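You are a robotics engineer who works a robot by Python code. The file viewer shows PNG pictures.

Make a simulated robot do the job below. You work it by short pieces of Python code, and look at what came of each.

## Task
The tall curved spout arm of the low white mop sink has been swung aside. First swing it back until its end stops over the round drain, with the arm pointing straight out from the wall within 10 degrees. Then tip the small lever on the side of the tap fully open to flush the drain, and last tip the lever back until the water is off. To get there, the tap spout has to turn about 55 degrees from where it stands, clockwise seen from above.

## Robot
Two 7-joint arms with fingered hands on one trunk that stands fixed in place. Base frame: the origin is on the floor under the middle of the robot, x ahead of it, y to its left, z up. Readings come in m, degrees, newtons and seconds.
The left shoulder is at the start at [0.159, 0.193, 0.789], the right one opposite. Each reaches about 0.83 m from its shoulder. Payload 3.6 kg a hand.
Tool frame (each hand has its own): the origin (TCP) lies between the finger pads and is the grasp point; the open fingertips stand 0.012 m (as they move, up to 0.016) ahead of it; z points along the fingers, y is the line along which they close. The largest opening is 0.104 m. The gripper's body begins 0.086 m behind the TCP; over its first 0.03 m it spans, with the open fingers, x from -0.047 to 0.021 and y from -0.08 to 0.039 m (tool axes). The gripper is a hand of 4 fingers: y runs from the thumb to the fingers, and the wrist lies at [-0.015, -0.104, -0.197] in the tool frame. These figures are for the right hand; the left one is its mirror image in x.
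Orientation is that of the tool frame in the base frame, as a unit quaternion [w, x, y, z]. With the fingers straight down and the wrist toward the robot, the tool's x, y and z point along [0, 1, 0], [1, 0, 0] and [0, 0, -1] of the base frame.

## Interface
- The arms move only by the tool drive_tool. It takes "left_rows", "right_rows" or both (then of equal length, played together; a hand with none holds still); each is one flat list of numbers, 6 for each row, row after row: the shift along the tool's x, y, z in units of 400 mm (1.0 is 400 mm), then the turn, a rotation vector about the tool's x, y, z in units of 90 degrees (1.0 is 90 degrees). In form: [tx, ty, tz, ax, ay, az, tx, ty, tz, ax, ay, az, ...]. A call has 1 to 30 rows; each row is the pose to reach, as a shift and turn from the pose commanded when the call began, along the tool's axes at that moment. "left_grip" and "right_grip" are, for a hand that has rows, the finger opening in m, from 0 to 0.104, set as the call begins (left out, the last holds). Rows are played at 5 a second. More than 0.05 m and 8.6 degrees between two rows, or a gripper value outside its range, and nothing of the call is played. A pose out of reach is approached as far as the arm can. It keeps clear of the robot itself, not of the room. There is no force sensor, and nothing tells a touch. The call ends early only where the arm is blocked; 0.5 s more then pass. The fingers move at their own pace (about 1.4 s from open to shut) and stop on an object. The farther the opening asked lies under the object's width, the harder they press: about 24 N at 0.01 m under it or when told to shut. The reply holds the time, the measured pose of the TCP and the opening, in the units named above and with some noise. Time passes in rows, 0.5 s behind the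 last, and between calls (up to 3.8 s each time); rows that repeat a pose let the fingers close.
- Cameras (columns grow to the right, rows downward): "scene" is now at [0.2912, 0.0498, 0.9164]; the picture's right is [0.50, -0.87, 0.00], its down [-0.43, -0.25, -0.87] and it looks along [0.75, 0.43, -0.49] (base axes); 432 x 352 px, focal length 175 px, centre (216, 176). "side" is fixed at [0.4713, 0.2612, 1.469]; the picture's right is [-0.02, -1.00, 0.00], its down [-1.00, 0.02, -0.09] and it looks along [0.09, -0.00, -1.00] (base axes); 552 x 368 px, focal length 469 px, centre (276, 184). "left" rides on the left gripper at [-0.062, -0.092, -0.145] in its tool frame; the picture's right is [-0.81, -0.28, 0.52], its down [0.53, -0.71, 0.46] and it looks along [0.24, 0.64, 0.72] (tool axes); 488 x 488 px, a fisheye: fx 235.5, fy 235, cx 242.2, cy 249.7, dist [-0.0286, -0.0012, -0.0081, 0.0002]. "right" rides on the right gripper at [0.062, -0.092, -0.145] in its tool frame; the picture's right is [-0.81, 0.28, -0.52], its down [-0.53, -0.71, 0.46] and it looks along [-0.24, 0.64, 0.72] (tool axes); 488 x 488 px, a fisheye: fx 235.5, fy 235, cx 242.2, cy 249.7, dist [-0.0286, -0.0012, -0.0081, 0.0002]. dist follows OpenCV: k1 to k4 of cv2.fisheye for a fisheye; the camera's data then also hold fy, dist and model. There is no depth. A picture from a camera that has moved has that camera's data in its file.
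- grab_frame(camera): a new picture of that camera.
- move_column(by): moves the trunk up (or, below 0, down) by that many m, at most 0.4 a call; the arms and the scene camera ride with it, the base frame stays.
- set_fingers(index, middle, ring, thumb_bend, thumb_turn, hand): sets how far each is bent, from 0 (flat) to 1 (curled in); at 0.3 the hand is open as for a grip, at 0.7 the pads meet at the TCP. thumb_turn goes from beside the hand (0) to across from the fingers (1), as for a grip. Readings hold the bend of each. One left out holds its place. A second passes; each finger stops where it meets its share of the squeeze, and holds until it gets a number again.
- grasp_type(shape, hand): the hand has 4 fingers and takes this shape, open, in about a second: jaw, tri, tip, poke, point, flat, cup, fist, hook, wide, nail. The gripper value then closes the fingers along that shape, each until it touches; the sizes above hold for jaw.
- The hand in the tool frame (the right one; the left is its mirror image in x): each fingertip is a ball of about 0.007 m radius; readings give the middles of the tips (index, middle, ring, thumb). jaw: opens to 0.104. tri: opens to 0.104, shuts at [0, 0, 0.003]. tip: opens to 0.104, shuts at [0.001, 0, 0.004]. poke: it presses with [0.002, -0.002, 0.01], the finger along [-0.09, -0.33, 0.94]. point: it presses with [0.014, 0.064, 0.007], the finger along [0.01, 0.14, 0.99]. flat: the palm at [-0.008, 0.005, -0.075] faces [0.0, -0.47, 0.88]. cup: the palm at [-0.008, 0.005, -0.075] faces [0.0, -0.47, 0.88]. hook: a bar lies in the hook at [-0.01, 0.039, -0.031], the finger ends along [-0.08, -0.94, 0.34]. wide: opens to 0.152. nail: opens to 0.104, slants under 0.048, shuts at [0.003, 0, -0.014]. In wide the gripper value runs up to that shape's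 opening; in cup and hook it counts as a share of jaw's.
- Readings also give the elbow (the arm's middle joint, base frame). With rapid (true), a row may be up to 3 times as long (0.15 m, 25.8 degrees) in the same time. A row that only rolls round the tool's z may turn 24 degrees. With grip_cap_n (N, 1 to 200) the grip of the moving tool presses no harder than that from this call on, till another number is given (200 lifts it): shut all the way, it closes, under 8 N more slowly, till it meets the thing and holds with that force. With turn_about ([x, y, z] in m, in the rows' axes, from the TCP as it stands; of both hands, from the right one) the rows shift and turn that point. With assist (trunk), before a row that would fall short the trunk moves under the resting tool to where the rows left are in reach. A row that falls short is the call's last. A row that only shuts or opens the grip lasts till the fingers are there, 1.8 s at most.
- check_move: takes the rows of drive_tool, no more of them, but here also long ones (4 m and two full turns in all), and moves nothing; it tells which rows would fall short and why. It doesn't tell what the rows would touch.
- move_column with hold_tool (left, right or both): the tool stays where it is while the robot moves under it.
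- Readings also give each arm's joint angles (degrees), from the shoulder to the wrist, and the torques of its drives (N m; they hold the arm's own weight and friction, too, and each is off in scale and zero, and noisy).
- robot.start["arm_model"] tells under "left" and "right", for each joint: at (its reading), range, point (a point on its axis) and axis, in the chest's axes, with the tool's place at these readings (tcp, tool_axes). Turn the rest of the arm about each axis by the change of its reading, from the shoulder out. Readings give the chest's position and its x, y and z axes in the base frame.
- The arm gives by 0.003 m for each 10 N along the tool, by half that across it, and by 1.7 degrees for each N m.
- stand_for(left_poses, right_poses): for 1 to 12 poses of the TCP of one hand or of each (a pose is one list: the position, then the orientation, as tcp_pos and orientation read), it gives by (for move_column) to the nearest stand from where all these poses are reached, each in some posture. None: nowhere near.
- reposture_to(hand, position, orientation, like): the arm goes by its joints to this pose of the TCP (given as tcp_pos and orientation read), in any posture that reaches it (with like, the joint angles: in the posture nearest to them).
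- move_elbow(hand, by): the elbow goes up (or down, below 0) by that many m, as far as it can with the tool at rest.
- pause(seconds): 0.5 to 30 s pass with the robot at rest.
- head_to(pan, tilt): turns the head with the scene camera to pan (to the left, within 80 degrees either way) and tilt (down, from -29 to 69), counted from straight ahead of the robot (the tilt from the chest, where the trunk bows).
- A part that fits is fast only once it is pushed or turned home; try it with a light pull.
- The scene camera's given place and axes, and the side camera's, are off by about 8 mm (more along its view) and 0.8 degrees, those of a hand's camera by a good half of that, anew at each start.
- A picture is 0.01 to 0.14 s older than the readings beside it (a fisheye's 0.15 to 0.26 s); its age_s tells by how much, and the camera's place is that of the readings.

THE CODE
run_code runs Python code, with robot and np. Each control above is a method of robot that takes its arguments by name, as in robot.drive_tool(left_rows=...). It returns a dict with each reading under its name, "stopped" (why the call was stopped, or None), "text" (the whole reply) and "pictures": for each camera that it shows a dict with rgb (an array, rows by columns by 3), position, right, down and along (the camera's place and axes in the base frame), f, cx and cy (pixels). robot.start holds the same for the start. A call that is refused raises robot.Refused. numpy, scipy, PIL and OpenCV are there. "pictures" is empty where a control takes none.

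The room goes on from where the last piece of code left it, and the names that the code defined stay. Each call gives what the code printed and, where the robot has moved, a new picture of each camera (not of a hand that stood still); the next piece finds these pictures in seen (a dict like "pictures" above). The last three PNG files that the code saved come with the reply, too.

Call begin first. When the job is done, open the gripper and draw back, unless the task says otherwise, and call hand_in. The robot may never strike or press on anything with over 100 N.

Request:
begin()

```text
The code runs in /workdir/runs/start0.
clock: 0.0
left_tcp_pos: [0.3695, 0.4013, 0.8129]
left_orientation: [0.0, 0.707, 0.707, -0.001]
left_gripper_width: 0.1037
left_shape: jaw
left_bend: [0.3, 0.3, 0.3, 0.3, 0.97]
left_fingertips: [[-0.0059, 0.0574, 0.0033], [0.0115, 0.0596, 0.0046], [0.0283, 0.0598, -0.0001], [0.0001, -0.0585, 0.002]]
left_joint angles: [23.5, 79.0, 88.6, 124.4, 101.4, -115.2, 26.0]
left_joint torques: [3.07, 11.17, 3.9, -1.58, -0.31, 0.78, 0.09]
left_elbow: [0.1464, 0.5, 0.7598]
right_tcp_pos: [0.5807, 0.0469, 0.9053]
right_orientation: [0.0, 0.708, 0.706, 0.0]
right_gripper_width: 0.1035
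right_shape: jaw
right_bend: [0.3, 0.3, 0.3, 0.3, 0.97]
right_fingertips: [[0.006, 0.0574, 0.0034], [-0.011, 0.0591, 0.0044], [-0.0281, 0.0598, 0.0002], [-0.0002, -0.0592, 0.0018]]
right_joint angles: [167.6, 8.6, -68.5, 79.8, -101.0, 108.7, -111.9]
right_joint torques: [14.68, 2.08, 3.94, -2.33, -0.88, -0.12, 0.0]
right_elbow: [0.4241, -0.2106, 0.9531]
trunk travel left (down, up): [-0.025, 0.511]
chest position: [0.1461, -0.0013, 0.8026]
chest axes: [[0.6738, 0.0, -0.739], [0.0, 1.0, 0.0], [0.739, 0.0, 0.6738]]
head pan, tilt: [29.9, 29.5]
at 0 s; pictures: scene, right, left, side
```

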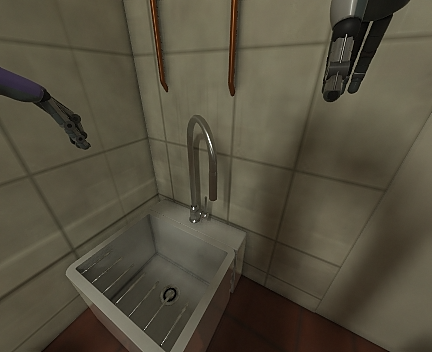

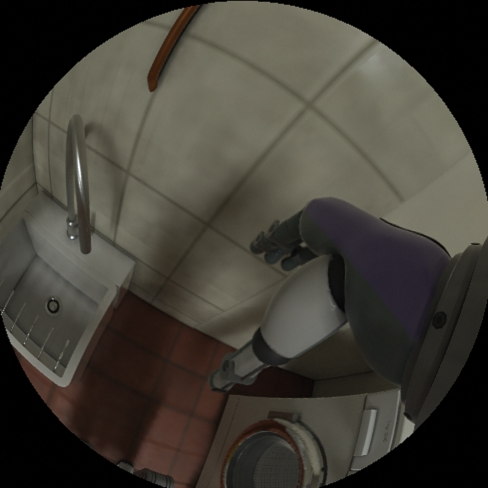

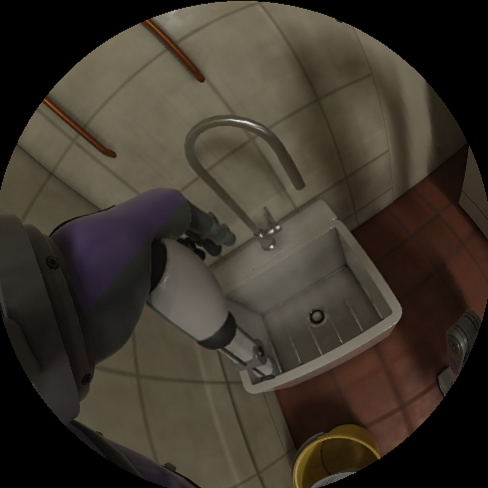

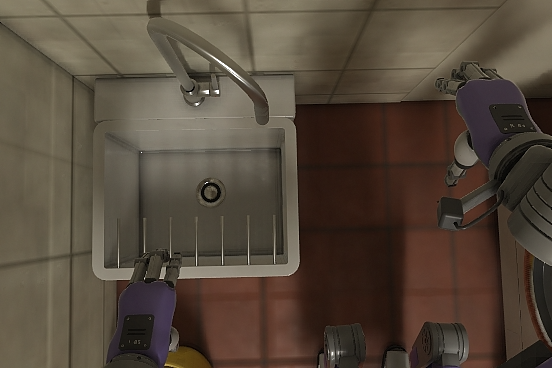

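```python
from PIL import Image
import cv2, json
S=robot.start
print(S.keys())
for k,p in S['pictures'].items():
    print(k,{a:(b if a!='rgb' else b.shape) for a,b in p.items()})
print(S['arm_model'])
def crop(p,x0,y0,x1,y1,s,name,gain=1.5):
    im=p['rgb'][y0:y1,x0:x1].astype(float)
    im=np.clip(im*gain,0,255).astype(np.uint8)
    im=cv2.resize(im,None,fx=s,fy=s,interpolation=cv2.INTER_CUBIC)
    Image.fromarray(im).save(name)
P0=S['pictures']
crop(P0['side'],130,0,310,220,5,'a.png')
crop(P0['left'],170,100,350,340,5,'b.png')
crop(P0['scene'],140,100,260,320,5,'c.png')
```

```text
dict_keys(['stopped', 'text', 'clock', 'left_tcp_pos', 'left_orientation', 'left_gripper_width', 'left_shape', 'left_bend', 'left_fingertips', 'left_joint angles', 'left_joint torques', 'left_elbow', 'right_tcp_pos', 'right_orientation', 'right_gripper_width', 'right_shape', 'right_bend', 'right_fingertips', 'right_joint angles', 'right_joint torques', 'right_elbow', 'trunk travel left (down, up)', 'chest position', 'chest axes', 'head pan, tilt', 'pictures', 'arm_model'])
scene {'position': array([0.2912, 0.0498, 0.9164]), 'right': array([ 0.4991, -0.8665,  0.    ]), 'down': array([-0.4264, -0.2456, -0.8706]), 'along': array([ 0.7544,  0.4345, -0.492 ]), 'f': 174.9, 'cx': 216.0, 'cy': 176.0, 'age_s': 0.106, 'rgb': (352, 432, 3)}
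right {'position': array([0.4885, 0.1099, 1.0488]), 'right': array([ 0.275 , -0.81  ,  0.5179]), 'down': array([-0.7141, -0.5328, -0.4542]), 'along': array([ 0.6438, -0.245 , -0.725 ]), 'f': 235.5, 'cx': 242.2, 'cy': 249.7, 'fy': 235.0, 'dist': array([-0.0286, -0.0012, -0.0081,  0.0002]), 'model': 'fisheye', 'age_s': 0.215, 'rgb': (488, 488, 3)}
left {'position': array([0.2781, 0.3385, 0.9575]), 'right': array([-0.2755, -0.8106, -0.5167]), 'down': array([-0.7132,  0.5328, -0.4555]), 'along': array([ 0.6445,  0.2431, -0.7249]), 'f': 235.5, 'cx': 242.2, 'cy': 249.7, 'fy': 235.0, 'dist': array([-0.0286, -0.0012, -0.0081,  0.0002]), 'model': 'fisheye', 'age_s': 0.187, 'rgb': (488, 488, 3)}
side {'position': array([0.4713, 0.2612, 1.469 ]), 'right': array([-0.0242, -0.9997,  0.    ]), 'down': array([-0.996 ,  0.0241, -0.0864]), 'along': array([ 0.0864, -0.0021, -0.9963]), 'f': 469.4, 'cx': 276.0, 'cy': 184.0, 'age_s': 0.124, 'rgb': (368, 552, 3)}
{'left': {'at': [23.5, 79.0, 88.61, 124.39, 101.44, -115.17, 26.03], 'range': [[-66.0, 170.0], [-23.0, 147.0], [-147.0, 147.0], [2.0, 144.0], [-164.0, 164.0], [-115.0, 115.0], [-172.0, 172.0]], 'point': [[0.02, 0.1246, 0.0], [0.02, 0.1926, 0.0], [0.0271, 0.2845, -0.0164], [0.033, 0.5044, -0.0281], [-0.0033, 0.4946, 0.061], [-0.0713, 0.4168, 0.2274], [-0.0166, 0.4168, 0.2222]], 'axis': [[0.0, -1.0, 0.0], [0.9171, 0.0, 0.3987], [-0.0761, -0.9816, 0.1749], [0.9263, -0.0046, 0.3767], [0.3474, 0.3972, -0.8494], [-0.0409, -0.8986, -0.4369], [-0.9956, 0.0, 0.0934]], 'slides': [False, False, False, False, False, False, False], 'tcp': [0.1448, 0.4018, 0.1716], 'tool_axes': [[0.0, 1.0, 0.0], [0.6738, 0.0, 0.739], [0.739, 0.0, -0.6738]]}, 'right': {'at': [167.59, 8.6, -68.47, 79.85, -101.01, 108.72, -111.87], 'range': [[-66.0, 170.0], [-23.0, 147.0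], [-147.0, 147.0], [2.0, 144.0], [-164.0, 164.0], [-115.0, 115.0], [-172.0, 172.0]], 'point': [[0.02, -0.1246, 0.0], [0.02, -0.1926, 0.0], [0.0399, -0.2066, 0.0904], [0.0767, -0.2125, 0.3075], [0.0581, -0.1405, 0.3693], [0.0021, 0.0317, 0.4441], [0.0569, 0.0316, 0.4389]], 'axis': [[0.0, -1.0, 0.0], [0.9766, 0.0, -0.2149], [0.2125, -0.1496, 0.9657], [-0.9203, -0.3629, 0.1463], [-0.2859, 0.879, 0.3816], [-0.0864, 0.373, -0.9238], [0.9956, -0.0007, -0.0934]], 'slides': [False, False, False, False, False, False, False], 'tcp': [0.2183, 0.0465, 0.3883], 'tool_axes': [[0.0008, 1.0, 0.0005], [0.6738, -0.0009, 0.7389], [0.7389, -0.0002, -0.6738]]}}
at 0 s; pictures: a.png, b.png, c.png
```

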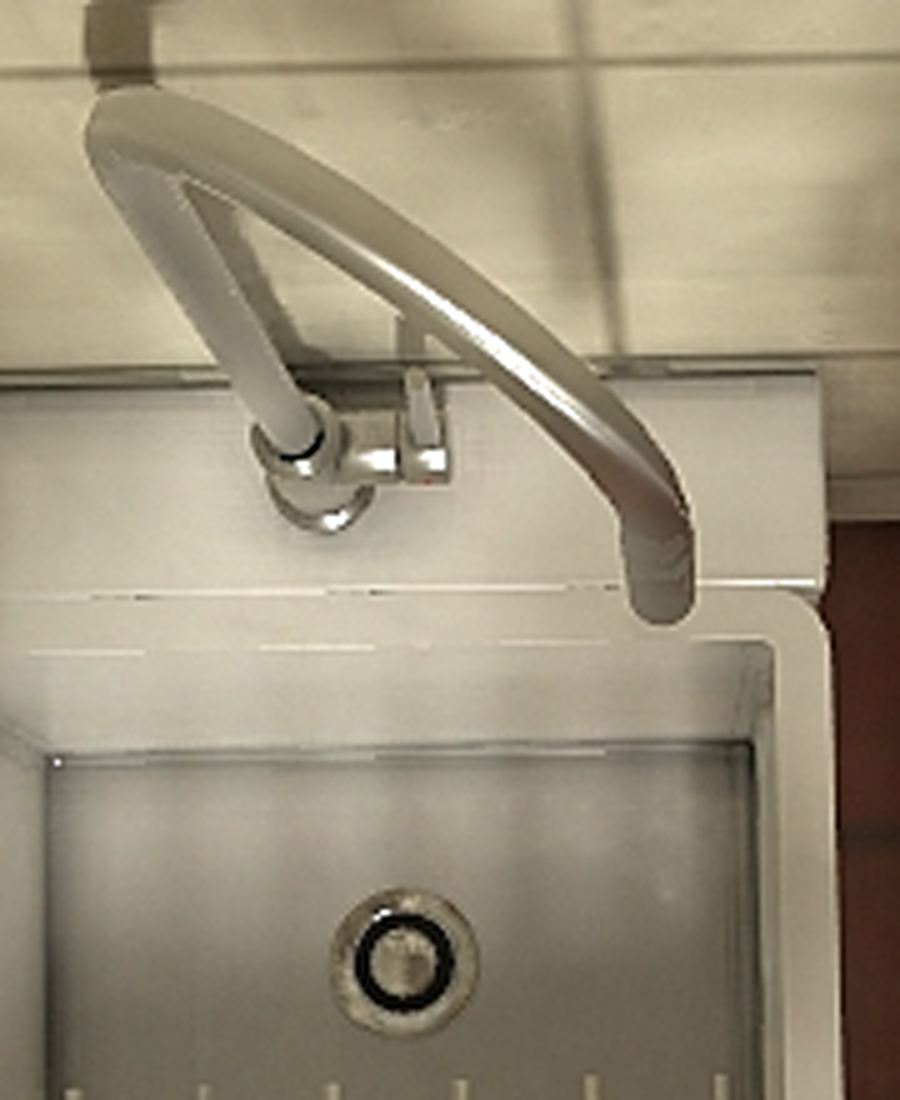

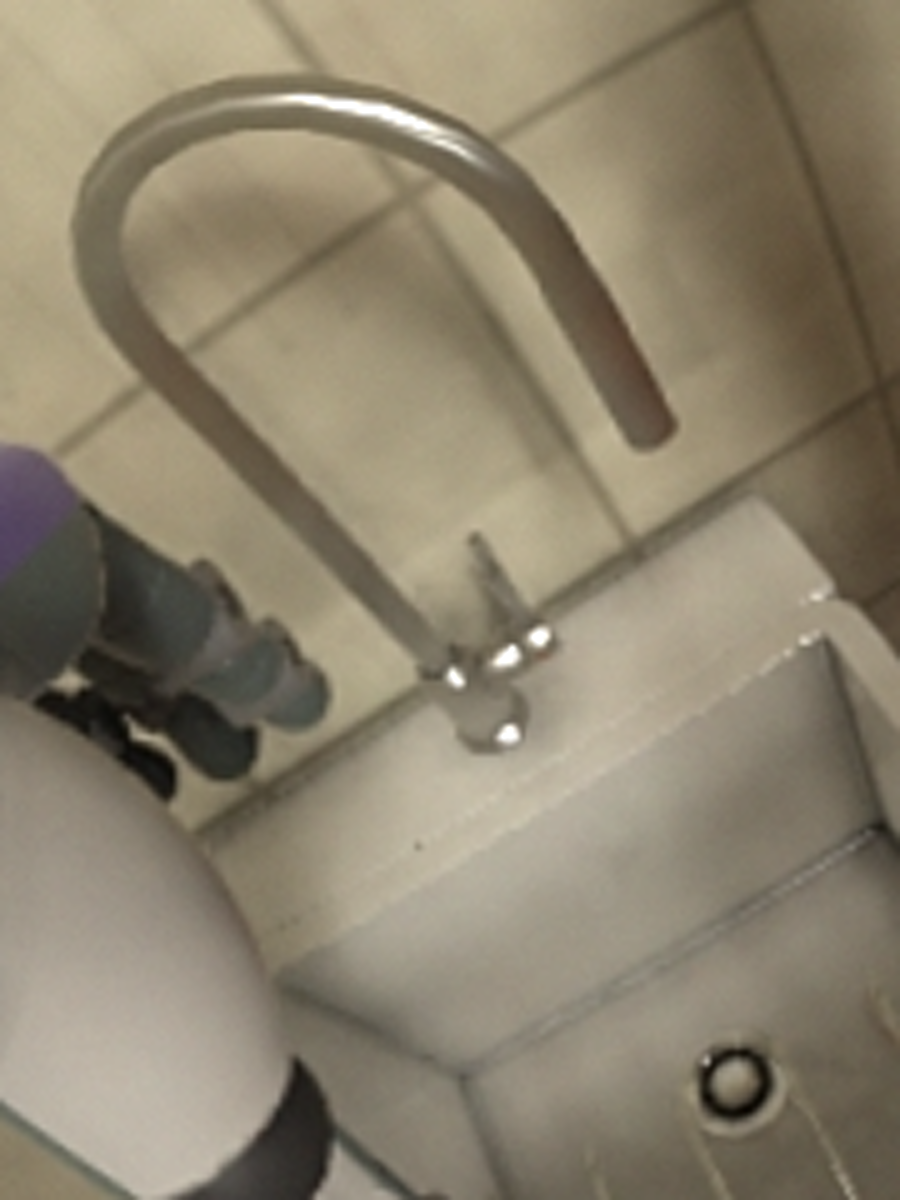

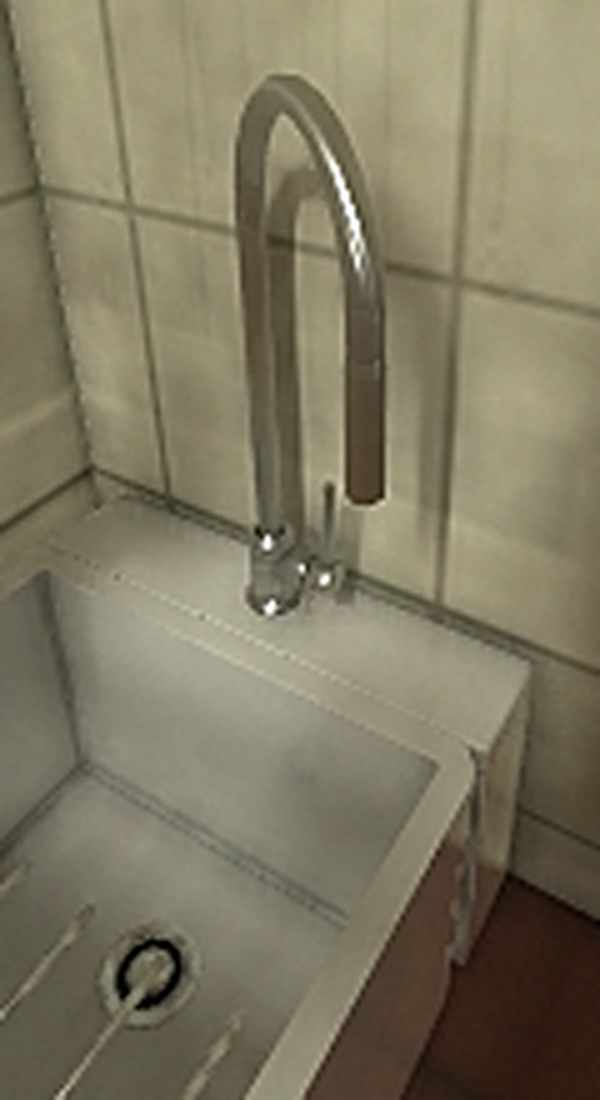

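```python
def ray(p,u,v):
    if p.get('model')=='fisheye':
        x=(u-p['cx'])/p['f']; y=(v-p['cy'])/p['fy']
        td=np.hypot(x,y); k=p['dist']; t=td
        for i in range(30):
            t=td/(1+k[0]*t**2+k[1]*t**4+k[2]*t**6+k[3]*t**8)
        d=np.array([np.sin(t)*x/td,np.sin(t)*y/td,np.cos(t)])
    else:
        d=np.array([(u-p['cx'])/p['f'],(v-p['cy'])/p['f'],1.])
    w=d[0]*np.array(p['right'])+d[1]*np.array(p['down'])+d[2]*np.array(p['along'])
    return np.array(p['position']),w/np.linalg.norm(w)
def proj(p,X):
    X=np.array(X,float)-p['position']
    c=np.array([X@p['right'],X@p['down'],X@p['along']])
    if p.get('model')=='fisheye':
        r=np.hypot(c[0],c[1]); t=np.arctan2(r,c[2]); k=p['dist']
        td=t*(1+k[0]*t**2+k[1]*t**4+k[2]*t**6+k[3]*t**8)
        return np.array([p['cx']+p['f']*td*c[0]/r,p['cy']+p['fy']*td*c[1]/r])
    return np.array([p['cx']+p['f']*c[0]/c[2],p['cy']+p['f']*c[1]/c[2]])
def tri(obs):
    A=np.zeros((3,3));b=np.zeros(3);R=[]
    for p,u,v in obs:
        o,d=ray(p,u,v);M=np.eye(3)-np.outer(d,d);A+=M;b+=M@o;R.append((o,M))
    X=np.linalg.solve(A,b)
    return X.round(4),[round(float(np.linalg.norm(M@(X-o))),4) for o,M in R]
np.set_printoptions(precision=4,suppress=True,linewidth=150)
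sd=lambda u,v:(P0['side'],130+u/5-.4,v/5-.4)
lf=lambda u,v:(P0['left'],170+u/5-.4,100+v/5-.4)
sc=lambda u,v:(P0['scene'],140+u/5-.4,100+v/5-.4)
print('drain',tri([sd(405,962),lf(735,1083),sc(150,973),(P0['right'],53,305)]))
print('spout end',tri([sd(662,598),lf(653,435),sc(366,497),(P0['right'],86,250)]))
print('lever tip',tri([sd(417,372),lf(477,538),sc(330,485)]))
print('lever hub',tri([sd(425,450),lf(532,640),sc(328,578)]))
print('tap top',tri([sd(295,435),lf(445,665),sc(268,535)]))
print('tap base',tri([sd(320,485),lf(492,718),sc(273,598)]))
print('deck corner r front',tri([sd(825,585),lf(832,592),sc(485,752)]))
print('deck corner r back',tri([sd(820,373),lf(755,497),sc(530,660)]))
crop(P0['right'],0,90,160,330,5,'a.png')
```

```text
drain (array([0.5699, 0.4551, 0.0323]), [0.0074, 0.0067, 0.0061, 0.0097])
spout end (array([0.6695, 0.279 , 0.5834]), [0.0057, 0.0038, 0.0003, 0.0086])
lever tip (array([0.798 , 0.3883, 0.4746]), [0.0028, 0.0045, 0.0047])
lever hub (array([0.7982, 0.3984, 0.3667]), [0.0023, 0.004, 0.0034])
tap top (array([0.7947, 0.4558, 0.3973]), [0.0029, 0.0055, 0.0067])
tap base (array([0.7931, 0.4561, 0.323 ]), [0.0027, 0.0071, 0.0073])
deck corner r front (array([0.7382, 0.2086, 0.3132]), [0.0015, 0.0018, 0.0032])
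deck corner r back (array([0.8437, 0.2095, 0.3175]), [0.0035, 0.0027, 0.0054])
at 0 s; pictures: a.png
```

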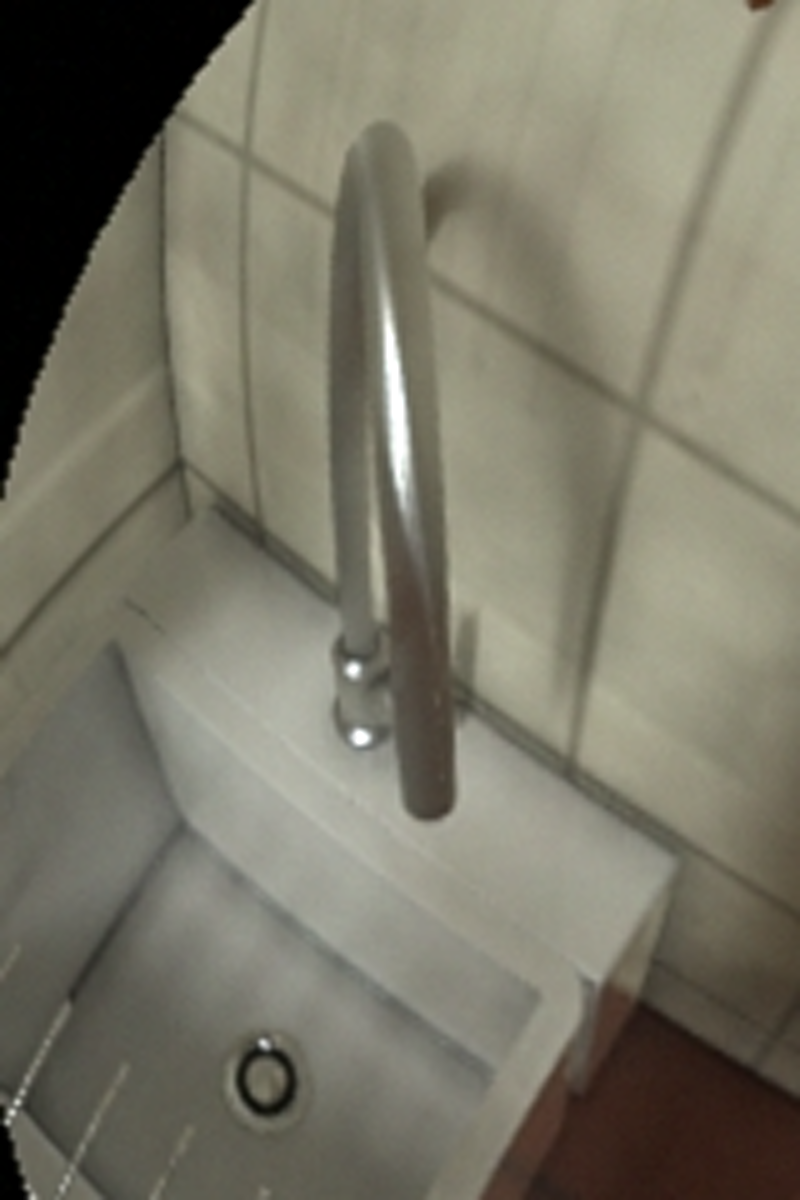

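```python
from scipy.spatial.transform import Rotation as Rot, Slerp
rt=lambda u,v:(P0['right'],u/5-.4,90+v/5-.4)
print('wall corner',tri([(P0['side'],74,75),sc(92,468),rt(182,462)]))
print('spout end',tri([sd(662,598),lf(653,435),sc(366,497),rt(429,802)]))
print('tap top',tri([sd(295,435),lf(445,665),sc(268,535),rt(358,652)]))
print('pipe1',tri([(P0['scene'],232,93),(P0['left'],202,80),(P0['right'],152,89)]))
print('pipe2',tri([(P0['scene'],166,90),(P0['left'],114,155)]))
def q2R(q): return Rot.from_quat([q[1],q[2],q[3],q[0]]).as_matrix()
def R2q(R):
    q=Rot.from_matrix(R).as_quat(); return [float(q[3]),float(q[0]),float(q[1]),float(q[2])]
def Rz(a): return Rot.from_euler('z',a,degrees=True).as_matrix()
def Ry(a): return Rot.from_euler('y',a,degrees=True).as_matrix()
def Rx(a): return Rot.from_euler('x',a,degrees=True).as_matrix()
RH=np.array([[0,0,-1],[0,1,0],[1,0,0]],float).T   # fingers +x, thumb right
def side(yaw,pitch=0,roll=0): return Rz(yaw)@Ry(pitch)@Rx(roll)@RH
last=S
cmd={h:(np.array(S[h+'_tcp_pos']),q2R(S[h+'_orientation'])) for h in('left','right')}
def interp(a,b,step=0.02,astep=5):
    d=np.linalg.norm(b[0]-a[0]); rv=Rot.from_matrix(a[1].T@b[1]).as_rotvec()
    n=max(1,int(np.ceil(max(d/step,np.degrees(np.linalg.norm(rv))/astep))))
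    return [(a[0]+(b[0]-a[0])*i/n,a[1]@Rot.from_rotvec(rv*i/n).as_matrix()) for i in range(1,n+1)]
def rows(poses,h='left'):
    p0,R0=cmd[h];o=[]
    for p,R in poses:
        o+=list(R0.T@(p-p0)/0.4)+list(Rot.from_matrix(R0.T@R).as_rotvec()/(np.pi/2))
    return [float(x) for x in o]
def show(r,h='left'):
    R=q2R(r[h+'_orientation'])
    print('t',r['clock'],'stopped',r['stopped'],'tcp',r[h+'_tcp_pos'],'err mm',((np.array(r[h+'_tcp_pos'])-cmd[h][0])*1000).round(1),'aerr',np.degrees(Rot.from_matrix(R@cmd[h][1].T).as_rotvec()).round(1),'w',r[h+'_gripper_width'])
    print('  q',r[h+'_joint angles'],'tq',r[h+'_joint torques'],'elbow',r[h+'_elbow'],'chest',r['chest position'])
def play(poses,h='left',**kw):
    global last
    for i in range(0,len(poses),30):
        ch=poses[i:i+30]
        r=robot.drive_tool(**{h+'_rows':rows(ch,h)},**kw); last=r
        cmd[h]=ch[-1]
        show(r,h)
        if r['stopped']:
            print(r['text']); cmd[h]=(np.array(r[h+'_tcp_pos']),q2R(r[h+'_orientation'])); break
    return r
def go(p,R=None,h='left',step=0.02,astep=5,**kw):
    if R is None:R=cmd[h][1]
    return play(interp(cmd[h],(np.array(p,float),R),step,astep),h,**kw)
def chk(poses,h='left'):
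    r=robot.check_move(**{h+'_rows':rows(poses,h)}); print(r['text']); return r
AX=np.array([0.794,0.456,0]); E0=np.array([0.6695,0.279,0.63])
def arc(pose,a): return (AX+Rz(a)@(pose[0]-AX),Rz(a)@pose[1])
for yaw in (10,20,30):
    g=(E0,side(yaw)); pre=(E0-0.1*g[1][:,2],g[1])
    print(yaw); chk([pre,g]+[arc(g,-a) for a in(11,22,33,44,55)])
```

```text
wall corner (array([0.8481, 0.7556, 0.3253]), [0.0072, 0.0053, 0.0091])
spout end (array([0.6689, 0.2791, 0.5839]), [0.0058, 0.0038, 0.0002, 0.0086])
tap top (array([0.7898, 0.4533, 0.3986]), [0.0076, 0.0066, 0.0046, 0.0101])
pipe1 (array([0.841 , 0.3083, 0.8738]), [0.0007, 0.0031, 0.0026])
pipe2 (array([0.8426, 0.5879, 0.8767]), [0.0032, 0.0032])
10
left hand would fall short: row 1, 2, 3, 4, 5 (row 1: joint 4 at its end (1 is at the shoulder); short by 0.227 m and 93.0 degrees; another posture of the arm reaches the last pose; with assist the robot looks for a place from which the rows are in reach)
left fingertips at the last pose, as now bent (base frame): [[0.622, 0.496, 0.636], [0.623, 0.496, 0.619], [0.621, 0.5, 0.602], [0.538, 0.414, 0.63]]
20
left hand would fall short: row 1, 2, 3, 4, 5, 6 (row 1: joint 4 at its end (1 is at the shoulder); short by 0.245 m and 102.0 degrees; another posture of the arm reaches the last pose; with assist the robot looks for a place from which the rows are in reach)
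left fingertips at the last pose, as now bent (base frame): [[0.614, 0.503, 0.636], [0.616, 0.503, 0.619], [0.613, 0.506, 0.602], [0.547, 0.408, 0.63]]
30
left hand would fall short: row 1, 2, 3, 4, 5, 6 (row 1: joint 4 at its end (1 is at the shoulder); short by 0.263 m and 110.0 degrees; another posture of the arm reaches the last pose; with assist the robot looks for a place from which the rows are in reach)
left fingertips at the last pose, as now bent (base frame): [[0.606, 0.509, 0.636], [0.607, 0.509, 0.619], [0.604, 0.512, 0.602], [0.556, 0.403, 0.63]]
at 0 s; pictures: scene, side
```

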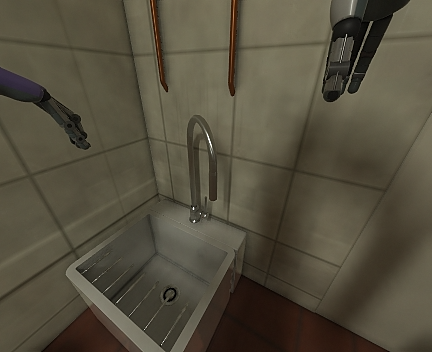

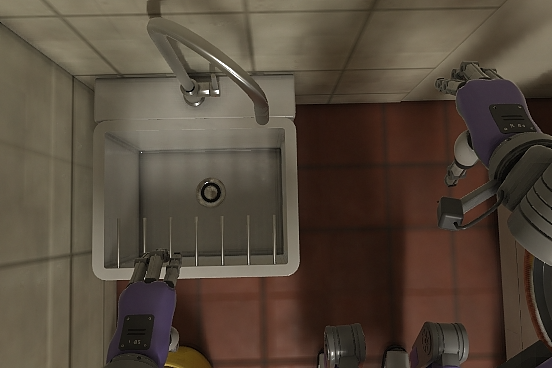

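```python
from scipy.optimize import least_squares
AM=S['arm_model']
def fk(q,h='left',r=None):
    r=r or last
    m=AM[h];R=np.eye(3);t=np.zeros(3);pts=[]
    for i in range(7):
        a=np.array(m['axis'][i]);a=a/np.linalg.norm(a);p=np.array(m['point'][i])
        pts.append(R@p+t)
        Ri=Rot.from_rotvec(a*np.radians(q[i]-m['at'][i])).as_matrix()
        t=t+R@(p-Ri@p);R=R@Ri
    C=np.array(r['chest axes']).T;c=np.array(r['chest position'])
    return C@(R@np.array(m['tcp'])+t)+c, C@R@np.array(m['tool_axes']).T, np.array([C@p+c for p in pts])
p,R,pts=fk(S['left_joint angles']);print(p,R,pts,sep='\n')
print((pts-p)@R)
def ik(pose,q0,h='left',w=0.002):
    rg=np.array(AM[h]['range']);q0=np.clip(np.array(q0,float),rg[:,0]+.1,rg[:,1]-.1)
    def f(q):
        p,R,_=fk(q,h)
        return np.r_[(p-pose[0])*10,Rot.from_matrix(R@pose[1].T).as_rotvec(),w*np.radians(q-q0)]
    s=least_squares(f,q0,bounds=(rg[:,0],rg[:,1]),x_scale=50)
    return s.x,np.linalg.norm(s.fun[:6])
def sols(pose,h='left',n=25):
    rg=np.array(AM[h]['range']);rng=np.random.default_rng(0);out=[]
    for i in range(n):
        q,e=ik(pose,rng.uniform(rg[:,0],rg[:,1]),h)
        if e<0.01:
            mg=np.min(np.minimum(q-rg[:,0],rg[:,1]-q)); out.append((mg,q))
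    out.sort(key=lambda x:-x[0])
    for mg,q in out[:10]:
        pts=fk(q,h)[2];print(round(mg),q.round(0),'elb',pts[3].round(2),'wr',pts[5].round(2))
    return out
g=(E0,side(15))
_=sols(g);print();_=sols(arc(g,-55))
```

```text
[0.3704 0.4007 0.8111]
[[-0.0002  1.0001 -0.0004]
 [ 1.      0.0002  0.0009]
 [ 0.0009 -0.0004 -1.0001]]
[[0.1596 0.1233 0.7878]
 [0.1596 0.1913 0.7878]
 [0.1522 0.2832 0.7715]
 [0.1476 0.5031 0.7593]
 [0.189  0.4933 0.8461]
 [0.2661 0.4155 1.0085]
 [0.2991 0.4155 0.9645]]
[[-0.2773 -0.2109  0.0231]
 [-0.2093 -0.2109  0.0232]
 [-0.1174 -0.2182  0.0396]
 [ 0.1024 -0.2229  0.052 ]
 [ 0.0927 -0.1815 -0.0349]
 [ 0.015  -0.1044 -0.1973]
 [ 0.015  -0.0714 -0.1534]]
32 [ 62.   9. -20. 110. 112.  79. -31.] elb [0.26 0.23 0.5 ] wr [0.51 0.13 0.61]
6 [  80.   34.  -50.  110.  -47. -106.  166.] elb [0.32 0.35 0.57] wr [0.51 0.13 0.62]
5 [  81.   34.  -52.  110.  -46. -107.  167.] elb [0.32 0.35 0.57] wr [0.51 0.13 0.62]
0 [ 95.  40. -69. 110. 146. 115.  -2.] elb [0.35 0.37 0.62] wr [0.51 0.13 0.61]
0 [ 58. -23.   6. 110. -86. -45. 141.] elb [0.24 0.07 0.51] wr [0.51 0.13 0.62]
0 [ 95.  40. -69. 110. 146. 115.  -2.] elb [0.35 0.37 0.62] wr [0.51 0.13 0.61]
0 [ 58. -23.   6. 110.  94.  45. -39.] elb [0.24 0.07 0.51] wr [0.51 0.13 0.61]

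38 [ 19.  45.  35. 106. 114. -16.  29.] elb [0.08 0.42 0.59] wr [0.36 0.5  0.62]
38 [ 41. 105. -46. 106. -80. -54. -94.] elb [0.19 0.5  0.85] wr [0.36 0.5  0.61]
38 [ 47. 104. -50. 106. -81. -52. -94.] elb [0.18 0.5  0.84] wr [0.36 0.5  0.61]
38 [ 55. 103. -56. 106.  98.  50.  86.] elb [0.17 0.5  0.83] wr [0.36 0.5  0.62]
38 [ 115.  100. -105.  106.  -90.  -37.  -96.] elb [0.13 0.5  0.79] wr [0.36 0.5  0.61]
38 [ 113.  100. -103.  106.   90.   38.   84.] elb [0.13 0.5  0.79] wr [0.36 0.5  0.62]
31 [  35.   30.   42.  106.  -90.   37. -141.] elb [0.12 0.36 0.53] wr [0.36 0.5  0.61]
31 [  31.   33.   40.  106.  -86.   32. -141.] elb [0.11 0.38 0.54] wr [0.36 0.5  0.61]
30 [ 64.   7.  63. 106.  68. -75.  31.] elb [0.26 0.26 0.5 ] wr [0.36 0.5  0.62]
30 [  42.   23.   46.  106.  -96.   47. -142.] elb [0.15 0.33 0.51] wr [0.36 0.5  0.61]
at 0 s; pictures: none, as the robot has not moved
```

```python
r=robot.head_to(pan=75,tilt=25); last=r
Image.fromarray(cv2.resize(np.clip(r['pictures']['scene']['rgb']*1.6,0,255).astype(np.uint8),None,fx=2,fy=2)).save('a.png')
r=robot.head_to(pan=38,tilt=35); last=r
print(r['text'])
q0=np.array(last['left_joint angles'])
for tgt in [(np.array([0.54,0.30,0.65]),side(-10)),(np.array([0.54,0.32,0.65]),side(-25))]:
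    q1,e=ik(tgt,[35,40,15,120,110,20,0]);print(q1.round(0),e)
    for s in np.linspace(0,1,9):
        p,R,pts=fk(q0+(q1-q0)*s);print(p.round(2),R[:,2].round(2),'elb',pts[3].round(2),'wr',pts[5].round(2))
```

```text
Traceback (most recent call last):
  File "code5", line 3, in <module>
    Image.fromarray(cv2.resize(np.clip(r['pictures']['scene']['rgb']*1.6,0,255).astype(np.uint8),None,fx=2,fy=2)).save('a.png')
                                       ~~~~~~~~~~~~~^^^^^^^^^
KeyError: 'scene'
at 2 s; pictures: scene, side
```

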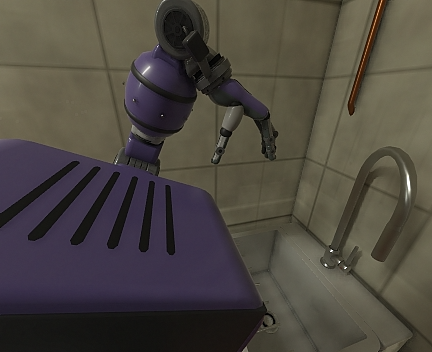

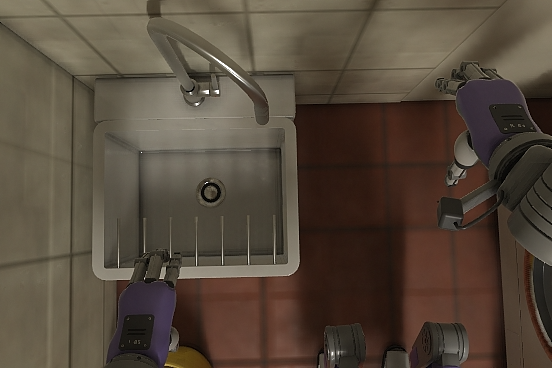

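```python
r=robot.head_to(pan=35,tilt=35); last=r
print(r['text'])
q0=np.array(last['left_joint angles'])
for tgt in [(np.array([0.54,0.30,0.65]),side(-10)),(np.array([0.54,0.32,0.65]),side(-25))]:
    q1,e=ik(tgt,[35,40,15,120,110,20,0]);print(q1.round(0),e)
    for s in np.linspace(0,1,9):
        p,R,pts=fk(q0+(q1-q0)*s);print(p.round(2),R[:,2].round(2),'elb',pts[3].round(2),'wr',pts[5].round(2))
```

```text
clock: 3.0
left_tcp_pos: [0.3695, 0.4013, 0.8129]
left_orientation: [0.0, 0.707, 0.707, -0.001]
left_gripper_width: 0.1037
left_shape: jaw
left_bend: [0.3, 0.3, 0.3, 0.3, 0.97]
left_fingertips: [[-0.0059, 0.0574, 0.0033], [0.0115, 0.0596, 0.0046], [0.0283, 0.0598, -0.0001], [0.0001, -0.0585, 0.002]]
left_joint angles: [23.5, 79.0, 88.6, 124.4, 101.4, -115.2, 26.0]
left_joint torques: [3.08, 11.46, 3.85, -1.68, -0.34, 0.72, 0.06]
left_elbow: [0.1464, 0.5, 0.7598]
right_tcp_pos: [0.5807, 0.0469, 0.9053]
right_orientation: [0.0, 0.708, 0.706, 0.0]
right_gripper_width: 0.1035
right_shape: jaw
right_bend: [0.3, 0.3, 0.3, 0.3, 0.97]
right_fingertips: [[0.006, 0.0574, 0.0034], [-0.011, 0.0591, 0.0044], [-0.0281, 0.0598, 0.0002], [-0.0002, -0.0592, 0.0018]]
right_joint angles: [167.6, 8.6, -68.5, 79.8, -101.0, 108.7, -111.9]
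right_joint torques: [14.22, 1.99, 4.21, -2.36, -0.76, -0.11, 0.0]
right_elbow: [0.4241, -0.2106, 0.9531]
trunk travel left (down, up): [-0.025, 0.511]
chest position: [0.1461, -0.0013, 0.8026]
chest axes: [[0.6738, 0.0, -0.739], [0.0, 1.0, 0.0], [0.739, 0.0, 0.6738]]
head pan, tilt: [35.1, 35.1]
[ 29.  -6.  13. 144. 156.  33. -71.] 0.05775691888838687
[0.37 0.4  0.81] [-0.  0. -1.] elb [0.15 0.5  0.76] wr [0.27 0.42 1.01]
[0.4  0.36 0.77] [ 0.11 -0.21 -0.97] elb [0.13 0.49 0.7 ] wr [0.28 0.44 0.94]
[0.43 0.31 0.76] [ 0.25 -0.48 -0.84] elb [0.11 0.47 0.65] wr [0.3  0.46 0.87]
[0.45 0.28 0.77] [ 0.41 -0.7  -0.59] elb [0.1  0.44 0.6 ] wr [0.31 0.45 0.8 ]
[0.46 0.27 0.79] [ 0.56 -0.79 -0.24] elb [0.09 0.4  0.56] wr [0.31 0.43 0.74]
[0.48 0.29 0.8 ] [ 0.71 -0.7   0.09] elb [0.08 0.35 0.53] wr [0.32 0.39 0.69]
[0.5  0.32 0.78] [ 0.84 -0.47  0.27] elb [0.08 0.29 0.5 ] wr [0.32 0.34 0.65]
[0.53 0.33 0.72] [ 0.94 -0.24  0.23] elb [0.08 0.23 0.49] wr [0.33 0.29 0.62]
[0.54 0.3  0.65] [ 0.98 -0.17  0.04] elb [0.08 0.17 0.48] wr [0.33 0.23 0.62]
[  8.  51.  16. 143. 145.  43.  -9.] 9.816689462167373e-06
[0.37 0.4  0.81] [-0.  0. -1.] elb [0.15 0.5  0.76] wr [0.27 0.42 1.01]
[0.42 0.35 0.79] [ 0.07 -0.18 -0.98] elb [0.14 0.5  0.74] wr [0.3  0.42 0.97]
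[0.45 0.29 0.77] [ 0.12 -0.42 -0.9 ] elb [0.13 0.5  0.72] wr [0.33 0.42 0.92]
[0.47 0.24 0.78] [ 0.17 -0.66 -0.73] elb [0.13 0.49 0.7 ] wr [0.35 0.41 0.87]
[0.49 0.22 0.78] [ 0.25 -0.84 -0.49] elb [0.12 0.48 0.68] wr [0.36 0.4  0.81]
[0.51 0.22 0.79] [ 0.37 -0.9  -0.22] elb [0.1  0.47 0.67] wr [0.36 0.38 0.76]
[0.53 0.25 0.77] [ 0.55 -0.83 -0.01] elb [0.09 0.46 0.65] wr [0.35 0.36 0.71]
[0.55 0.28 0.73] [ 0.75 -0.66  0.08] elb [0.07 0.45 0.64] wr [0.34 0.34 0.67]
[0.54 0.32 0.65] [ 0.91 -0.42  0.  ] elb [0.06 0.44 0.62] wr [0.32 0.31 0.63]
at 3 s; pictures: scene, side
```

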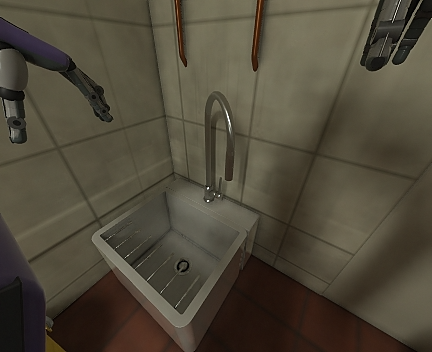

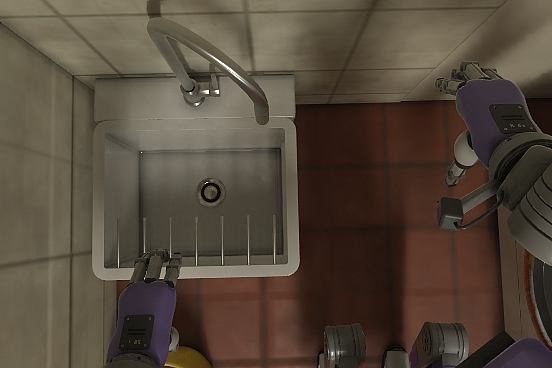

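```python
W1=(np.array([0.53,0.40,0.66]),side(-30,10))
W2=(np.array([0.585,0.30,0.635]),side(-8))
path=interp(cmd['left'],W1,0.03,7)
q=np.array(last['left_joint angles'])
full=path+interp(W1,W2,0.03,7)
for ps in full:
    q,e=ik(ps,q,w=0.01);pts=fk(q)[2];print(q.round(0),round(e,3),pts[3].round(2),pts[5].round(2))
print(len(full))
chk(full)
g=(E0,side(3))
_=chk([path[3],path[7],W1,W2,g]+[arc(g,-a) for a in(11,22,33,44,55)])
```

```text
[  23.   75.   88.  125.  100. -111.   29.] 0.0 [0.14 0.5  0.74] [0.27 0.43 0.99]
[  23.   72.   86.  126.   98. -107.   32.] 0.0 [0.13 0.5  0.72] [0.27 0.44 0.97]
[  23.   68.   84.  128.   96. -102.   35.] 0.0 [0.12 0.49 0.7 ] [0.27 0.44 0.95]
[ 23.  63.  82. 129.  93. -98.  38.] 0.0 [0.12 0.48 0.68] [0.27 0.45 0.93]
[ 23.  59.  80. 130.  91. -93.  41.] 0.0 [0.11 0.47 0.66] [0.27 0.45 0.9 ]
[ 24.  55.  77. 132.  88. -88.  44.] 0.0 [0.1  0.46 0.64] [0.27 0.46 0.88]
[ 24.  50.  74. 133.  84. -83.  47.] 0.0 [0.1  0.45 0.62] [0.27 0.46 0.86]
[ 25.  46.  70. 134.  81. -79.  50.] 0.0 [0.09 0.43 0.6 ] [0.27 0.45 0.83]
[ 26.  41.  67. 135.  76. -75.  54.] 0.0 [0.09 0.42 0.58] [0.27 0.45 0.8 ]
[ 27.  37.  63. 136.  72. -70.  57.] 0.0 [0.09 0.4  0.56] [0.28 0.45 0.78]
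[ 29.  32.  59. 136.  67. -67.  60.] 0.0 [0.09 0.38 0.54] [0.28 0.44 0.75]
[ 31.  26.  55. 136.  62. -63.  62.] 0.0 [0.1  0.35 0.52] [0.29 0.43 0.73]
[ 33.  21.  52. 136.  57. -60.  65.] 0.0 [0.11 0.32 0.51] [0.3  0.42 0.7 ]
[ 36.  15.  49. 135.  52. -56.  67.] 0.0 [0.12 0.29 0.49] [0.31 0.41 0.68]
[ 40.   5.  42. 139.  37. -54.  68.] 0.0 [0.14 0.24 0.48] [0.32 0.36 0.66]
[ 42.  -7.  36. 141.  24. -50.  67.] 0.0 [0.15 0.17 0.48] [0.34 0.32 0.65]
[ 44. -19.  30. 140.  12. -42.  64.] 0.0 [0.17 0.11 0.49] [0.35 0.27 0.63]
[ 42. -23.  21. 137.  -9. -32.  78.] 0.0 [0.16 0.08 0.5 ] [0.38 0.22 0.62]
18
every row is in reach
left fingertips at the last pose, as now bent (base frame): [[0.597, 0.358, 0.641], [0.598, 0.359, 0.624], [0.595, 0.36, 0.607], [0.58, 0.242, 0.635]]
left hand would fall short: row 5 (row 5: the arm would meet the robot's body; short by 0.084 m and 11.0 degrees; another posture of the arm reaches the last pose; with assist the robot looks for a place from which the rows are in reach)
left fingertips at the last pose, as now bent (base frame): [[0.626, 0.491, 0.636], [0.628, 0.49, 0.619], [0.626, 0.494, 0.602], [0.533, 0.419, 0.63]]
at 3 s; pictures: scene, side
```

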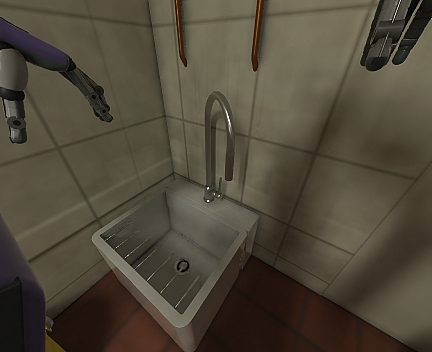

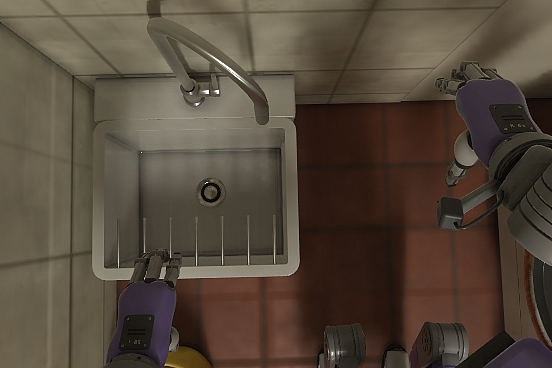

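```python
r=play(path)
```

```text
t 6.2 stopped None tcp [0.5305, 0.402, 0.6606] err mm [0.5 2.  0.6] aerr [ 0.  -0.   0.1] w 0.1037
  q [33.6, 16.5, 47.8, 134.9, 51.4, -53.7, 68.4] tq [3.88, 7.18, 2.8, 4.94, 0.05, 0.99, 0.03] elbow [0.1062, 0.3018, 0.5013] chest [0.146, -0.0013, 0.8026]
at 6 s; pictures: scene, left, side
```

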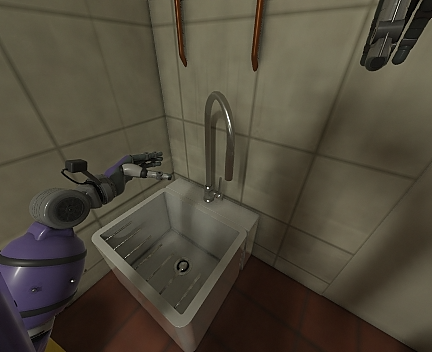

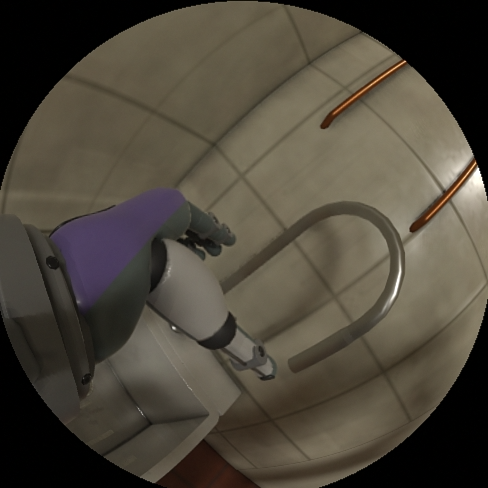

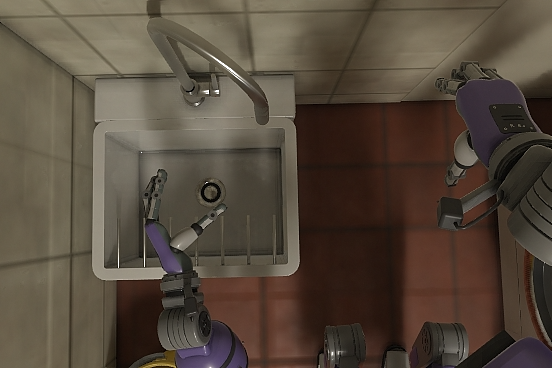

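```python
P1=dict(seen)
r=robot.move_elbow(hand='left',by=0.13); last=r; show(r)
g=(E0,side(3))
_=chk([W2,g]+[arc(g,-a) for a in(11,22,33,44,55)])
q=np.array(last['left_joint angles'])
for ps in interp(W1,W2,0.03,7)+interp(W2,g,0.03,7)+[arc(g,-a) for a in range(5,56,5)]:
    q,e=ik(ps,q,w=0.01);pts=fk(q)[2];print(q.round(0),round(e,3),pts[3].round(2),pts[5].round(2))
```

```text
t 7.6 stopped None tcp [0.5314, 0.4013, 0.6597] err mm [ 1.4  1.3 -0.3] aerr [ 0.1  0.2 -0.2] w 0.1037
  q [1.2, 44.6, 44.2, 134.8, 22.7, -25.8, 121.3] tq [1.66, 6.16, 6.14, 3.96, -0.47, 0.79, -0.03] elbow [0.0217, 0.4273, 0.6325] chest [0.1454, -0.0006, 0.8043]
every row is in reach
left fingertips at the last pose, as now bent (base frame): [[0.626, 0.491, 0.636], [0.628, 0.49, 0.619], [0.626, 0.494, 0.602], [0.533, 0.419, 0.63]]
[ 15.  36.  32. 139.   9. -36. 122.] 0.0 [0.05 0.39 0.57] [0.32 0.36 0.66]
[ 25.  25.  21. 141.  -5. -42. 121.] 0.0 [0.08 0.33 0.52] [0.34 0.32 0.65]
[ 32.  13.  13. 140. -19. -44. 119.] 0.0 [0.1  0.27 0.49] [0.35 0.27 0.63]
[ 36.   1.   7. 137. -35. -42. 120.] 0.0 [0.12 0.2  0.48] [0.38 0.22 0.62]
[ 42.  -4.   5. 131. -43. -42. 121.] 0.0 [0.16 0.17 0.48] [0.41 0.2  0.62]
[ 48.  -9.   4. 124. -53. -42. 124.] 0.0 [0.19 0.14 0.48] [0.44 0.18 0.62]
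[ 54. -13.   4. 117. -63. -42. 129.] 0.0 [0.22 0.12 0.49] [0.48 0.16 0.62]
[ 50.  -6.   4. 122. -50. -42. 125.] 0.0 [0.2  0.16 0.48] [0.45 0.19 0.62]
[ 46.   2.   5. 126. -39. -42. 123.] 0.0 [0.18 0.21 0.48] [0.43 0.22 0.62]
[ 42.  10.   8. 128. -28. -41. 123.] 0.0 [0.16 0.25 0.48] [0.41 0.26 0.62]
[ 37.  18.  11. 129. -18. -37. 125.] 0.0 [0.13 0.3  0.49] [0.4  0.29 0.62]
[ 32.  26.  15. 128. -10. -32. 127.] 0.0 [0.11 0.34 0.52] [0.38 0.33 0.62]
[ 27.  34.  19. 126.  -2. -25. 130.] 0.0 [0.09 0.37 0.54] [0.37 0.36 0.62]
[ 21.  41.  23. 122.   4. -16. 132.] 0.0 [0.08 0.41 0.58] [0.37 0.4  0.62]
[ 15.  49.  27. 117.   8.  -6. 135.] 0.0 [0.07 0.43 0.61] [0.36 0.44 0.62]
[ 10.  55.  29. 111.  11.   4. 139.] 0.0 [0.08 0.46 0.64] [0.36 0.47 0.62]
[  5.  61.  31. 103.  12.  15. 143.] 0.0 [0.09 0.47 0.67] [0.37 0.51 0.62]
[  4.  67.  30.  94.  12.  26. 147.] 0.0 [0.1  0.48 0.69] [0.37 0.55 0.62]
at 8 s; pictures: scene, side
```

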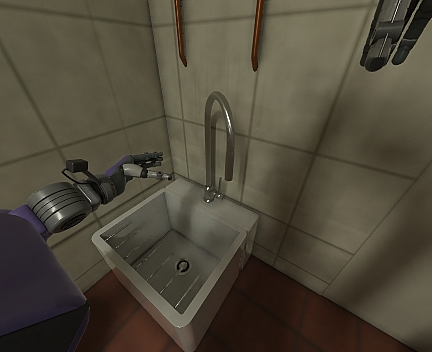

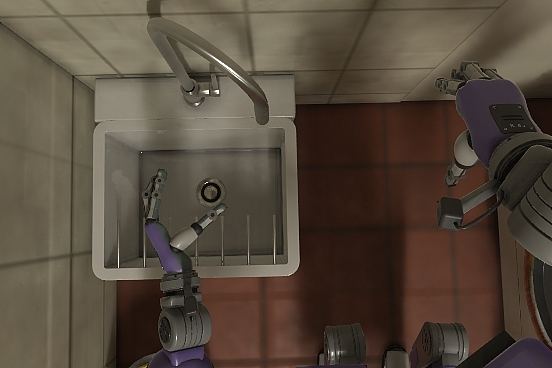

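```python
W2=(np.array([0.59,0.285,0.635]),side(-3))
r=go(*W2)
robot.pause(seconds=0.5)
def grab(*cams):
    return {c:robot.grab_frame(camera=c)['pictures'][c] for c in cams}
P2=grab('left','side','scene')
crop(P2['left'],170,170,400,420,4,'a.png')
crop(P2['side'],170,40,350,240,5,'b.png')
for c in P2: print(c,proj(P2[c],[0.669,0.279,0.584]))
```

```text
t 9.5 stopped None tcp [0.5899, 0.2879, 0.6347] err mm [-0.1  2.9 -0.3] aerr [ 0.1 -0.2  0.2] w 0.1037
  q [38.0, 2.7, -1.3, 134.8, -50.6, -49.4, 131.3] tq [4.99, 0.32, 1.39, 6.08, -0.67, 0.9, -0.01] elbow [0.1362, 0.2081, 0.4781] chest [0.1452, -0.0002, 0.8042]
left [243.6651 339.2628]
side [264.2077 121.3192]
scene [228.1856 178.82  ]
at 10 s; pictures: scene, left, side, a.png, b.png
```

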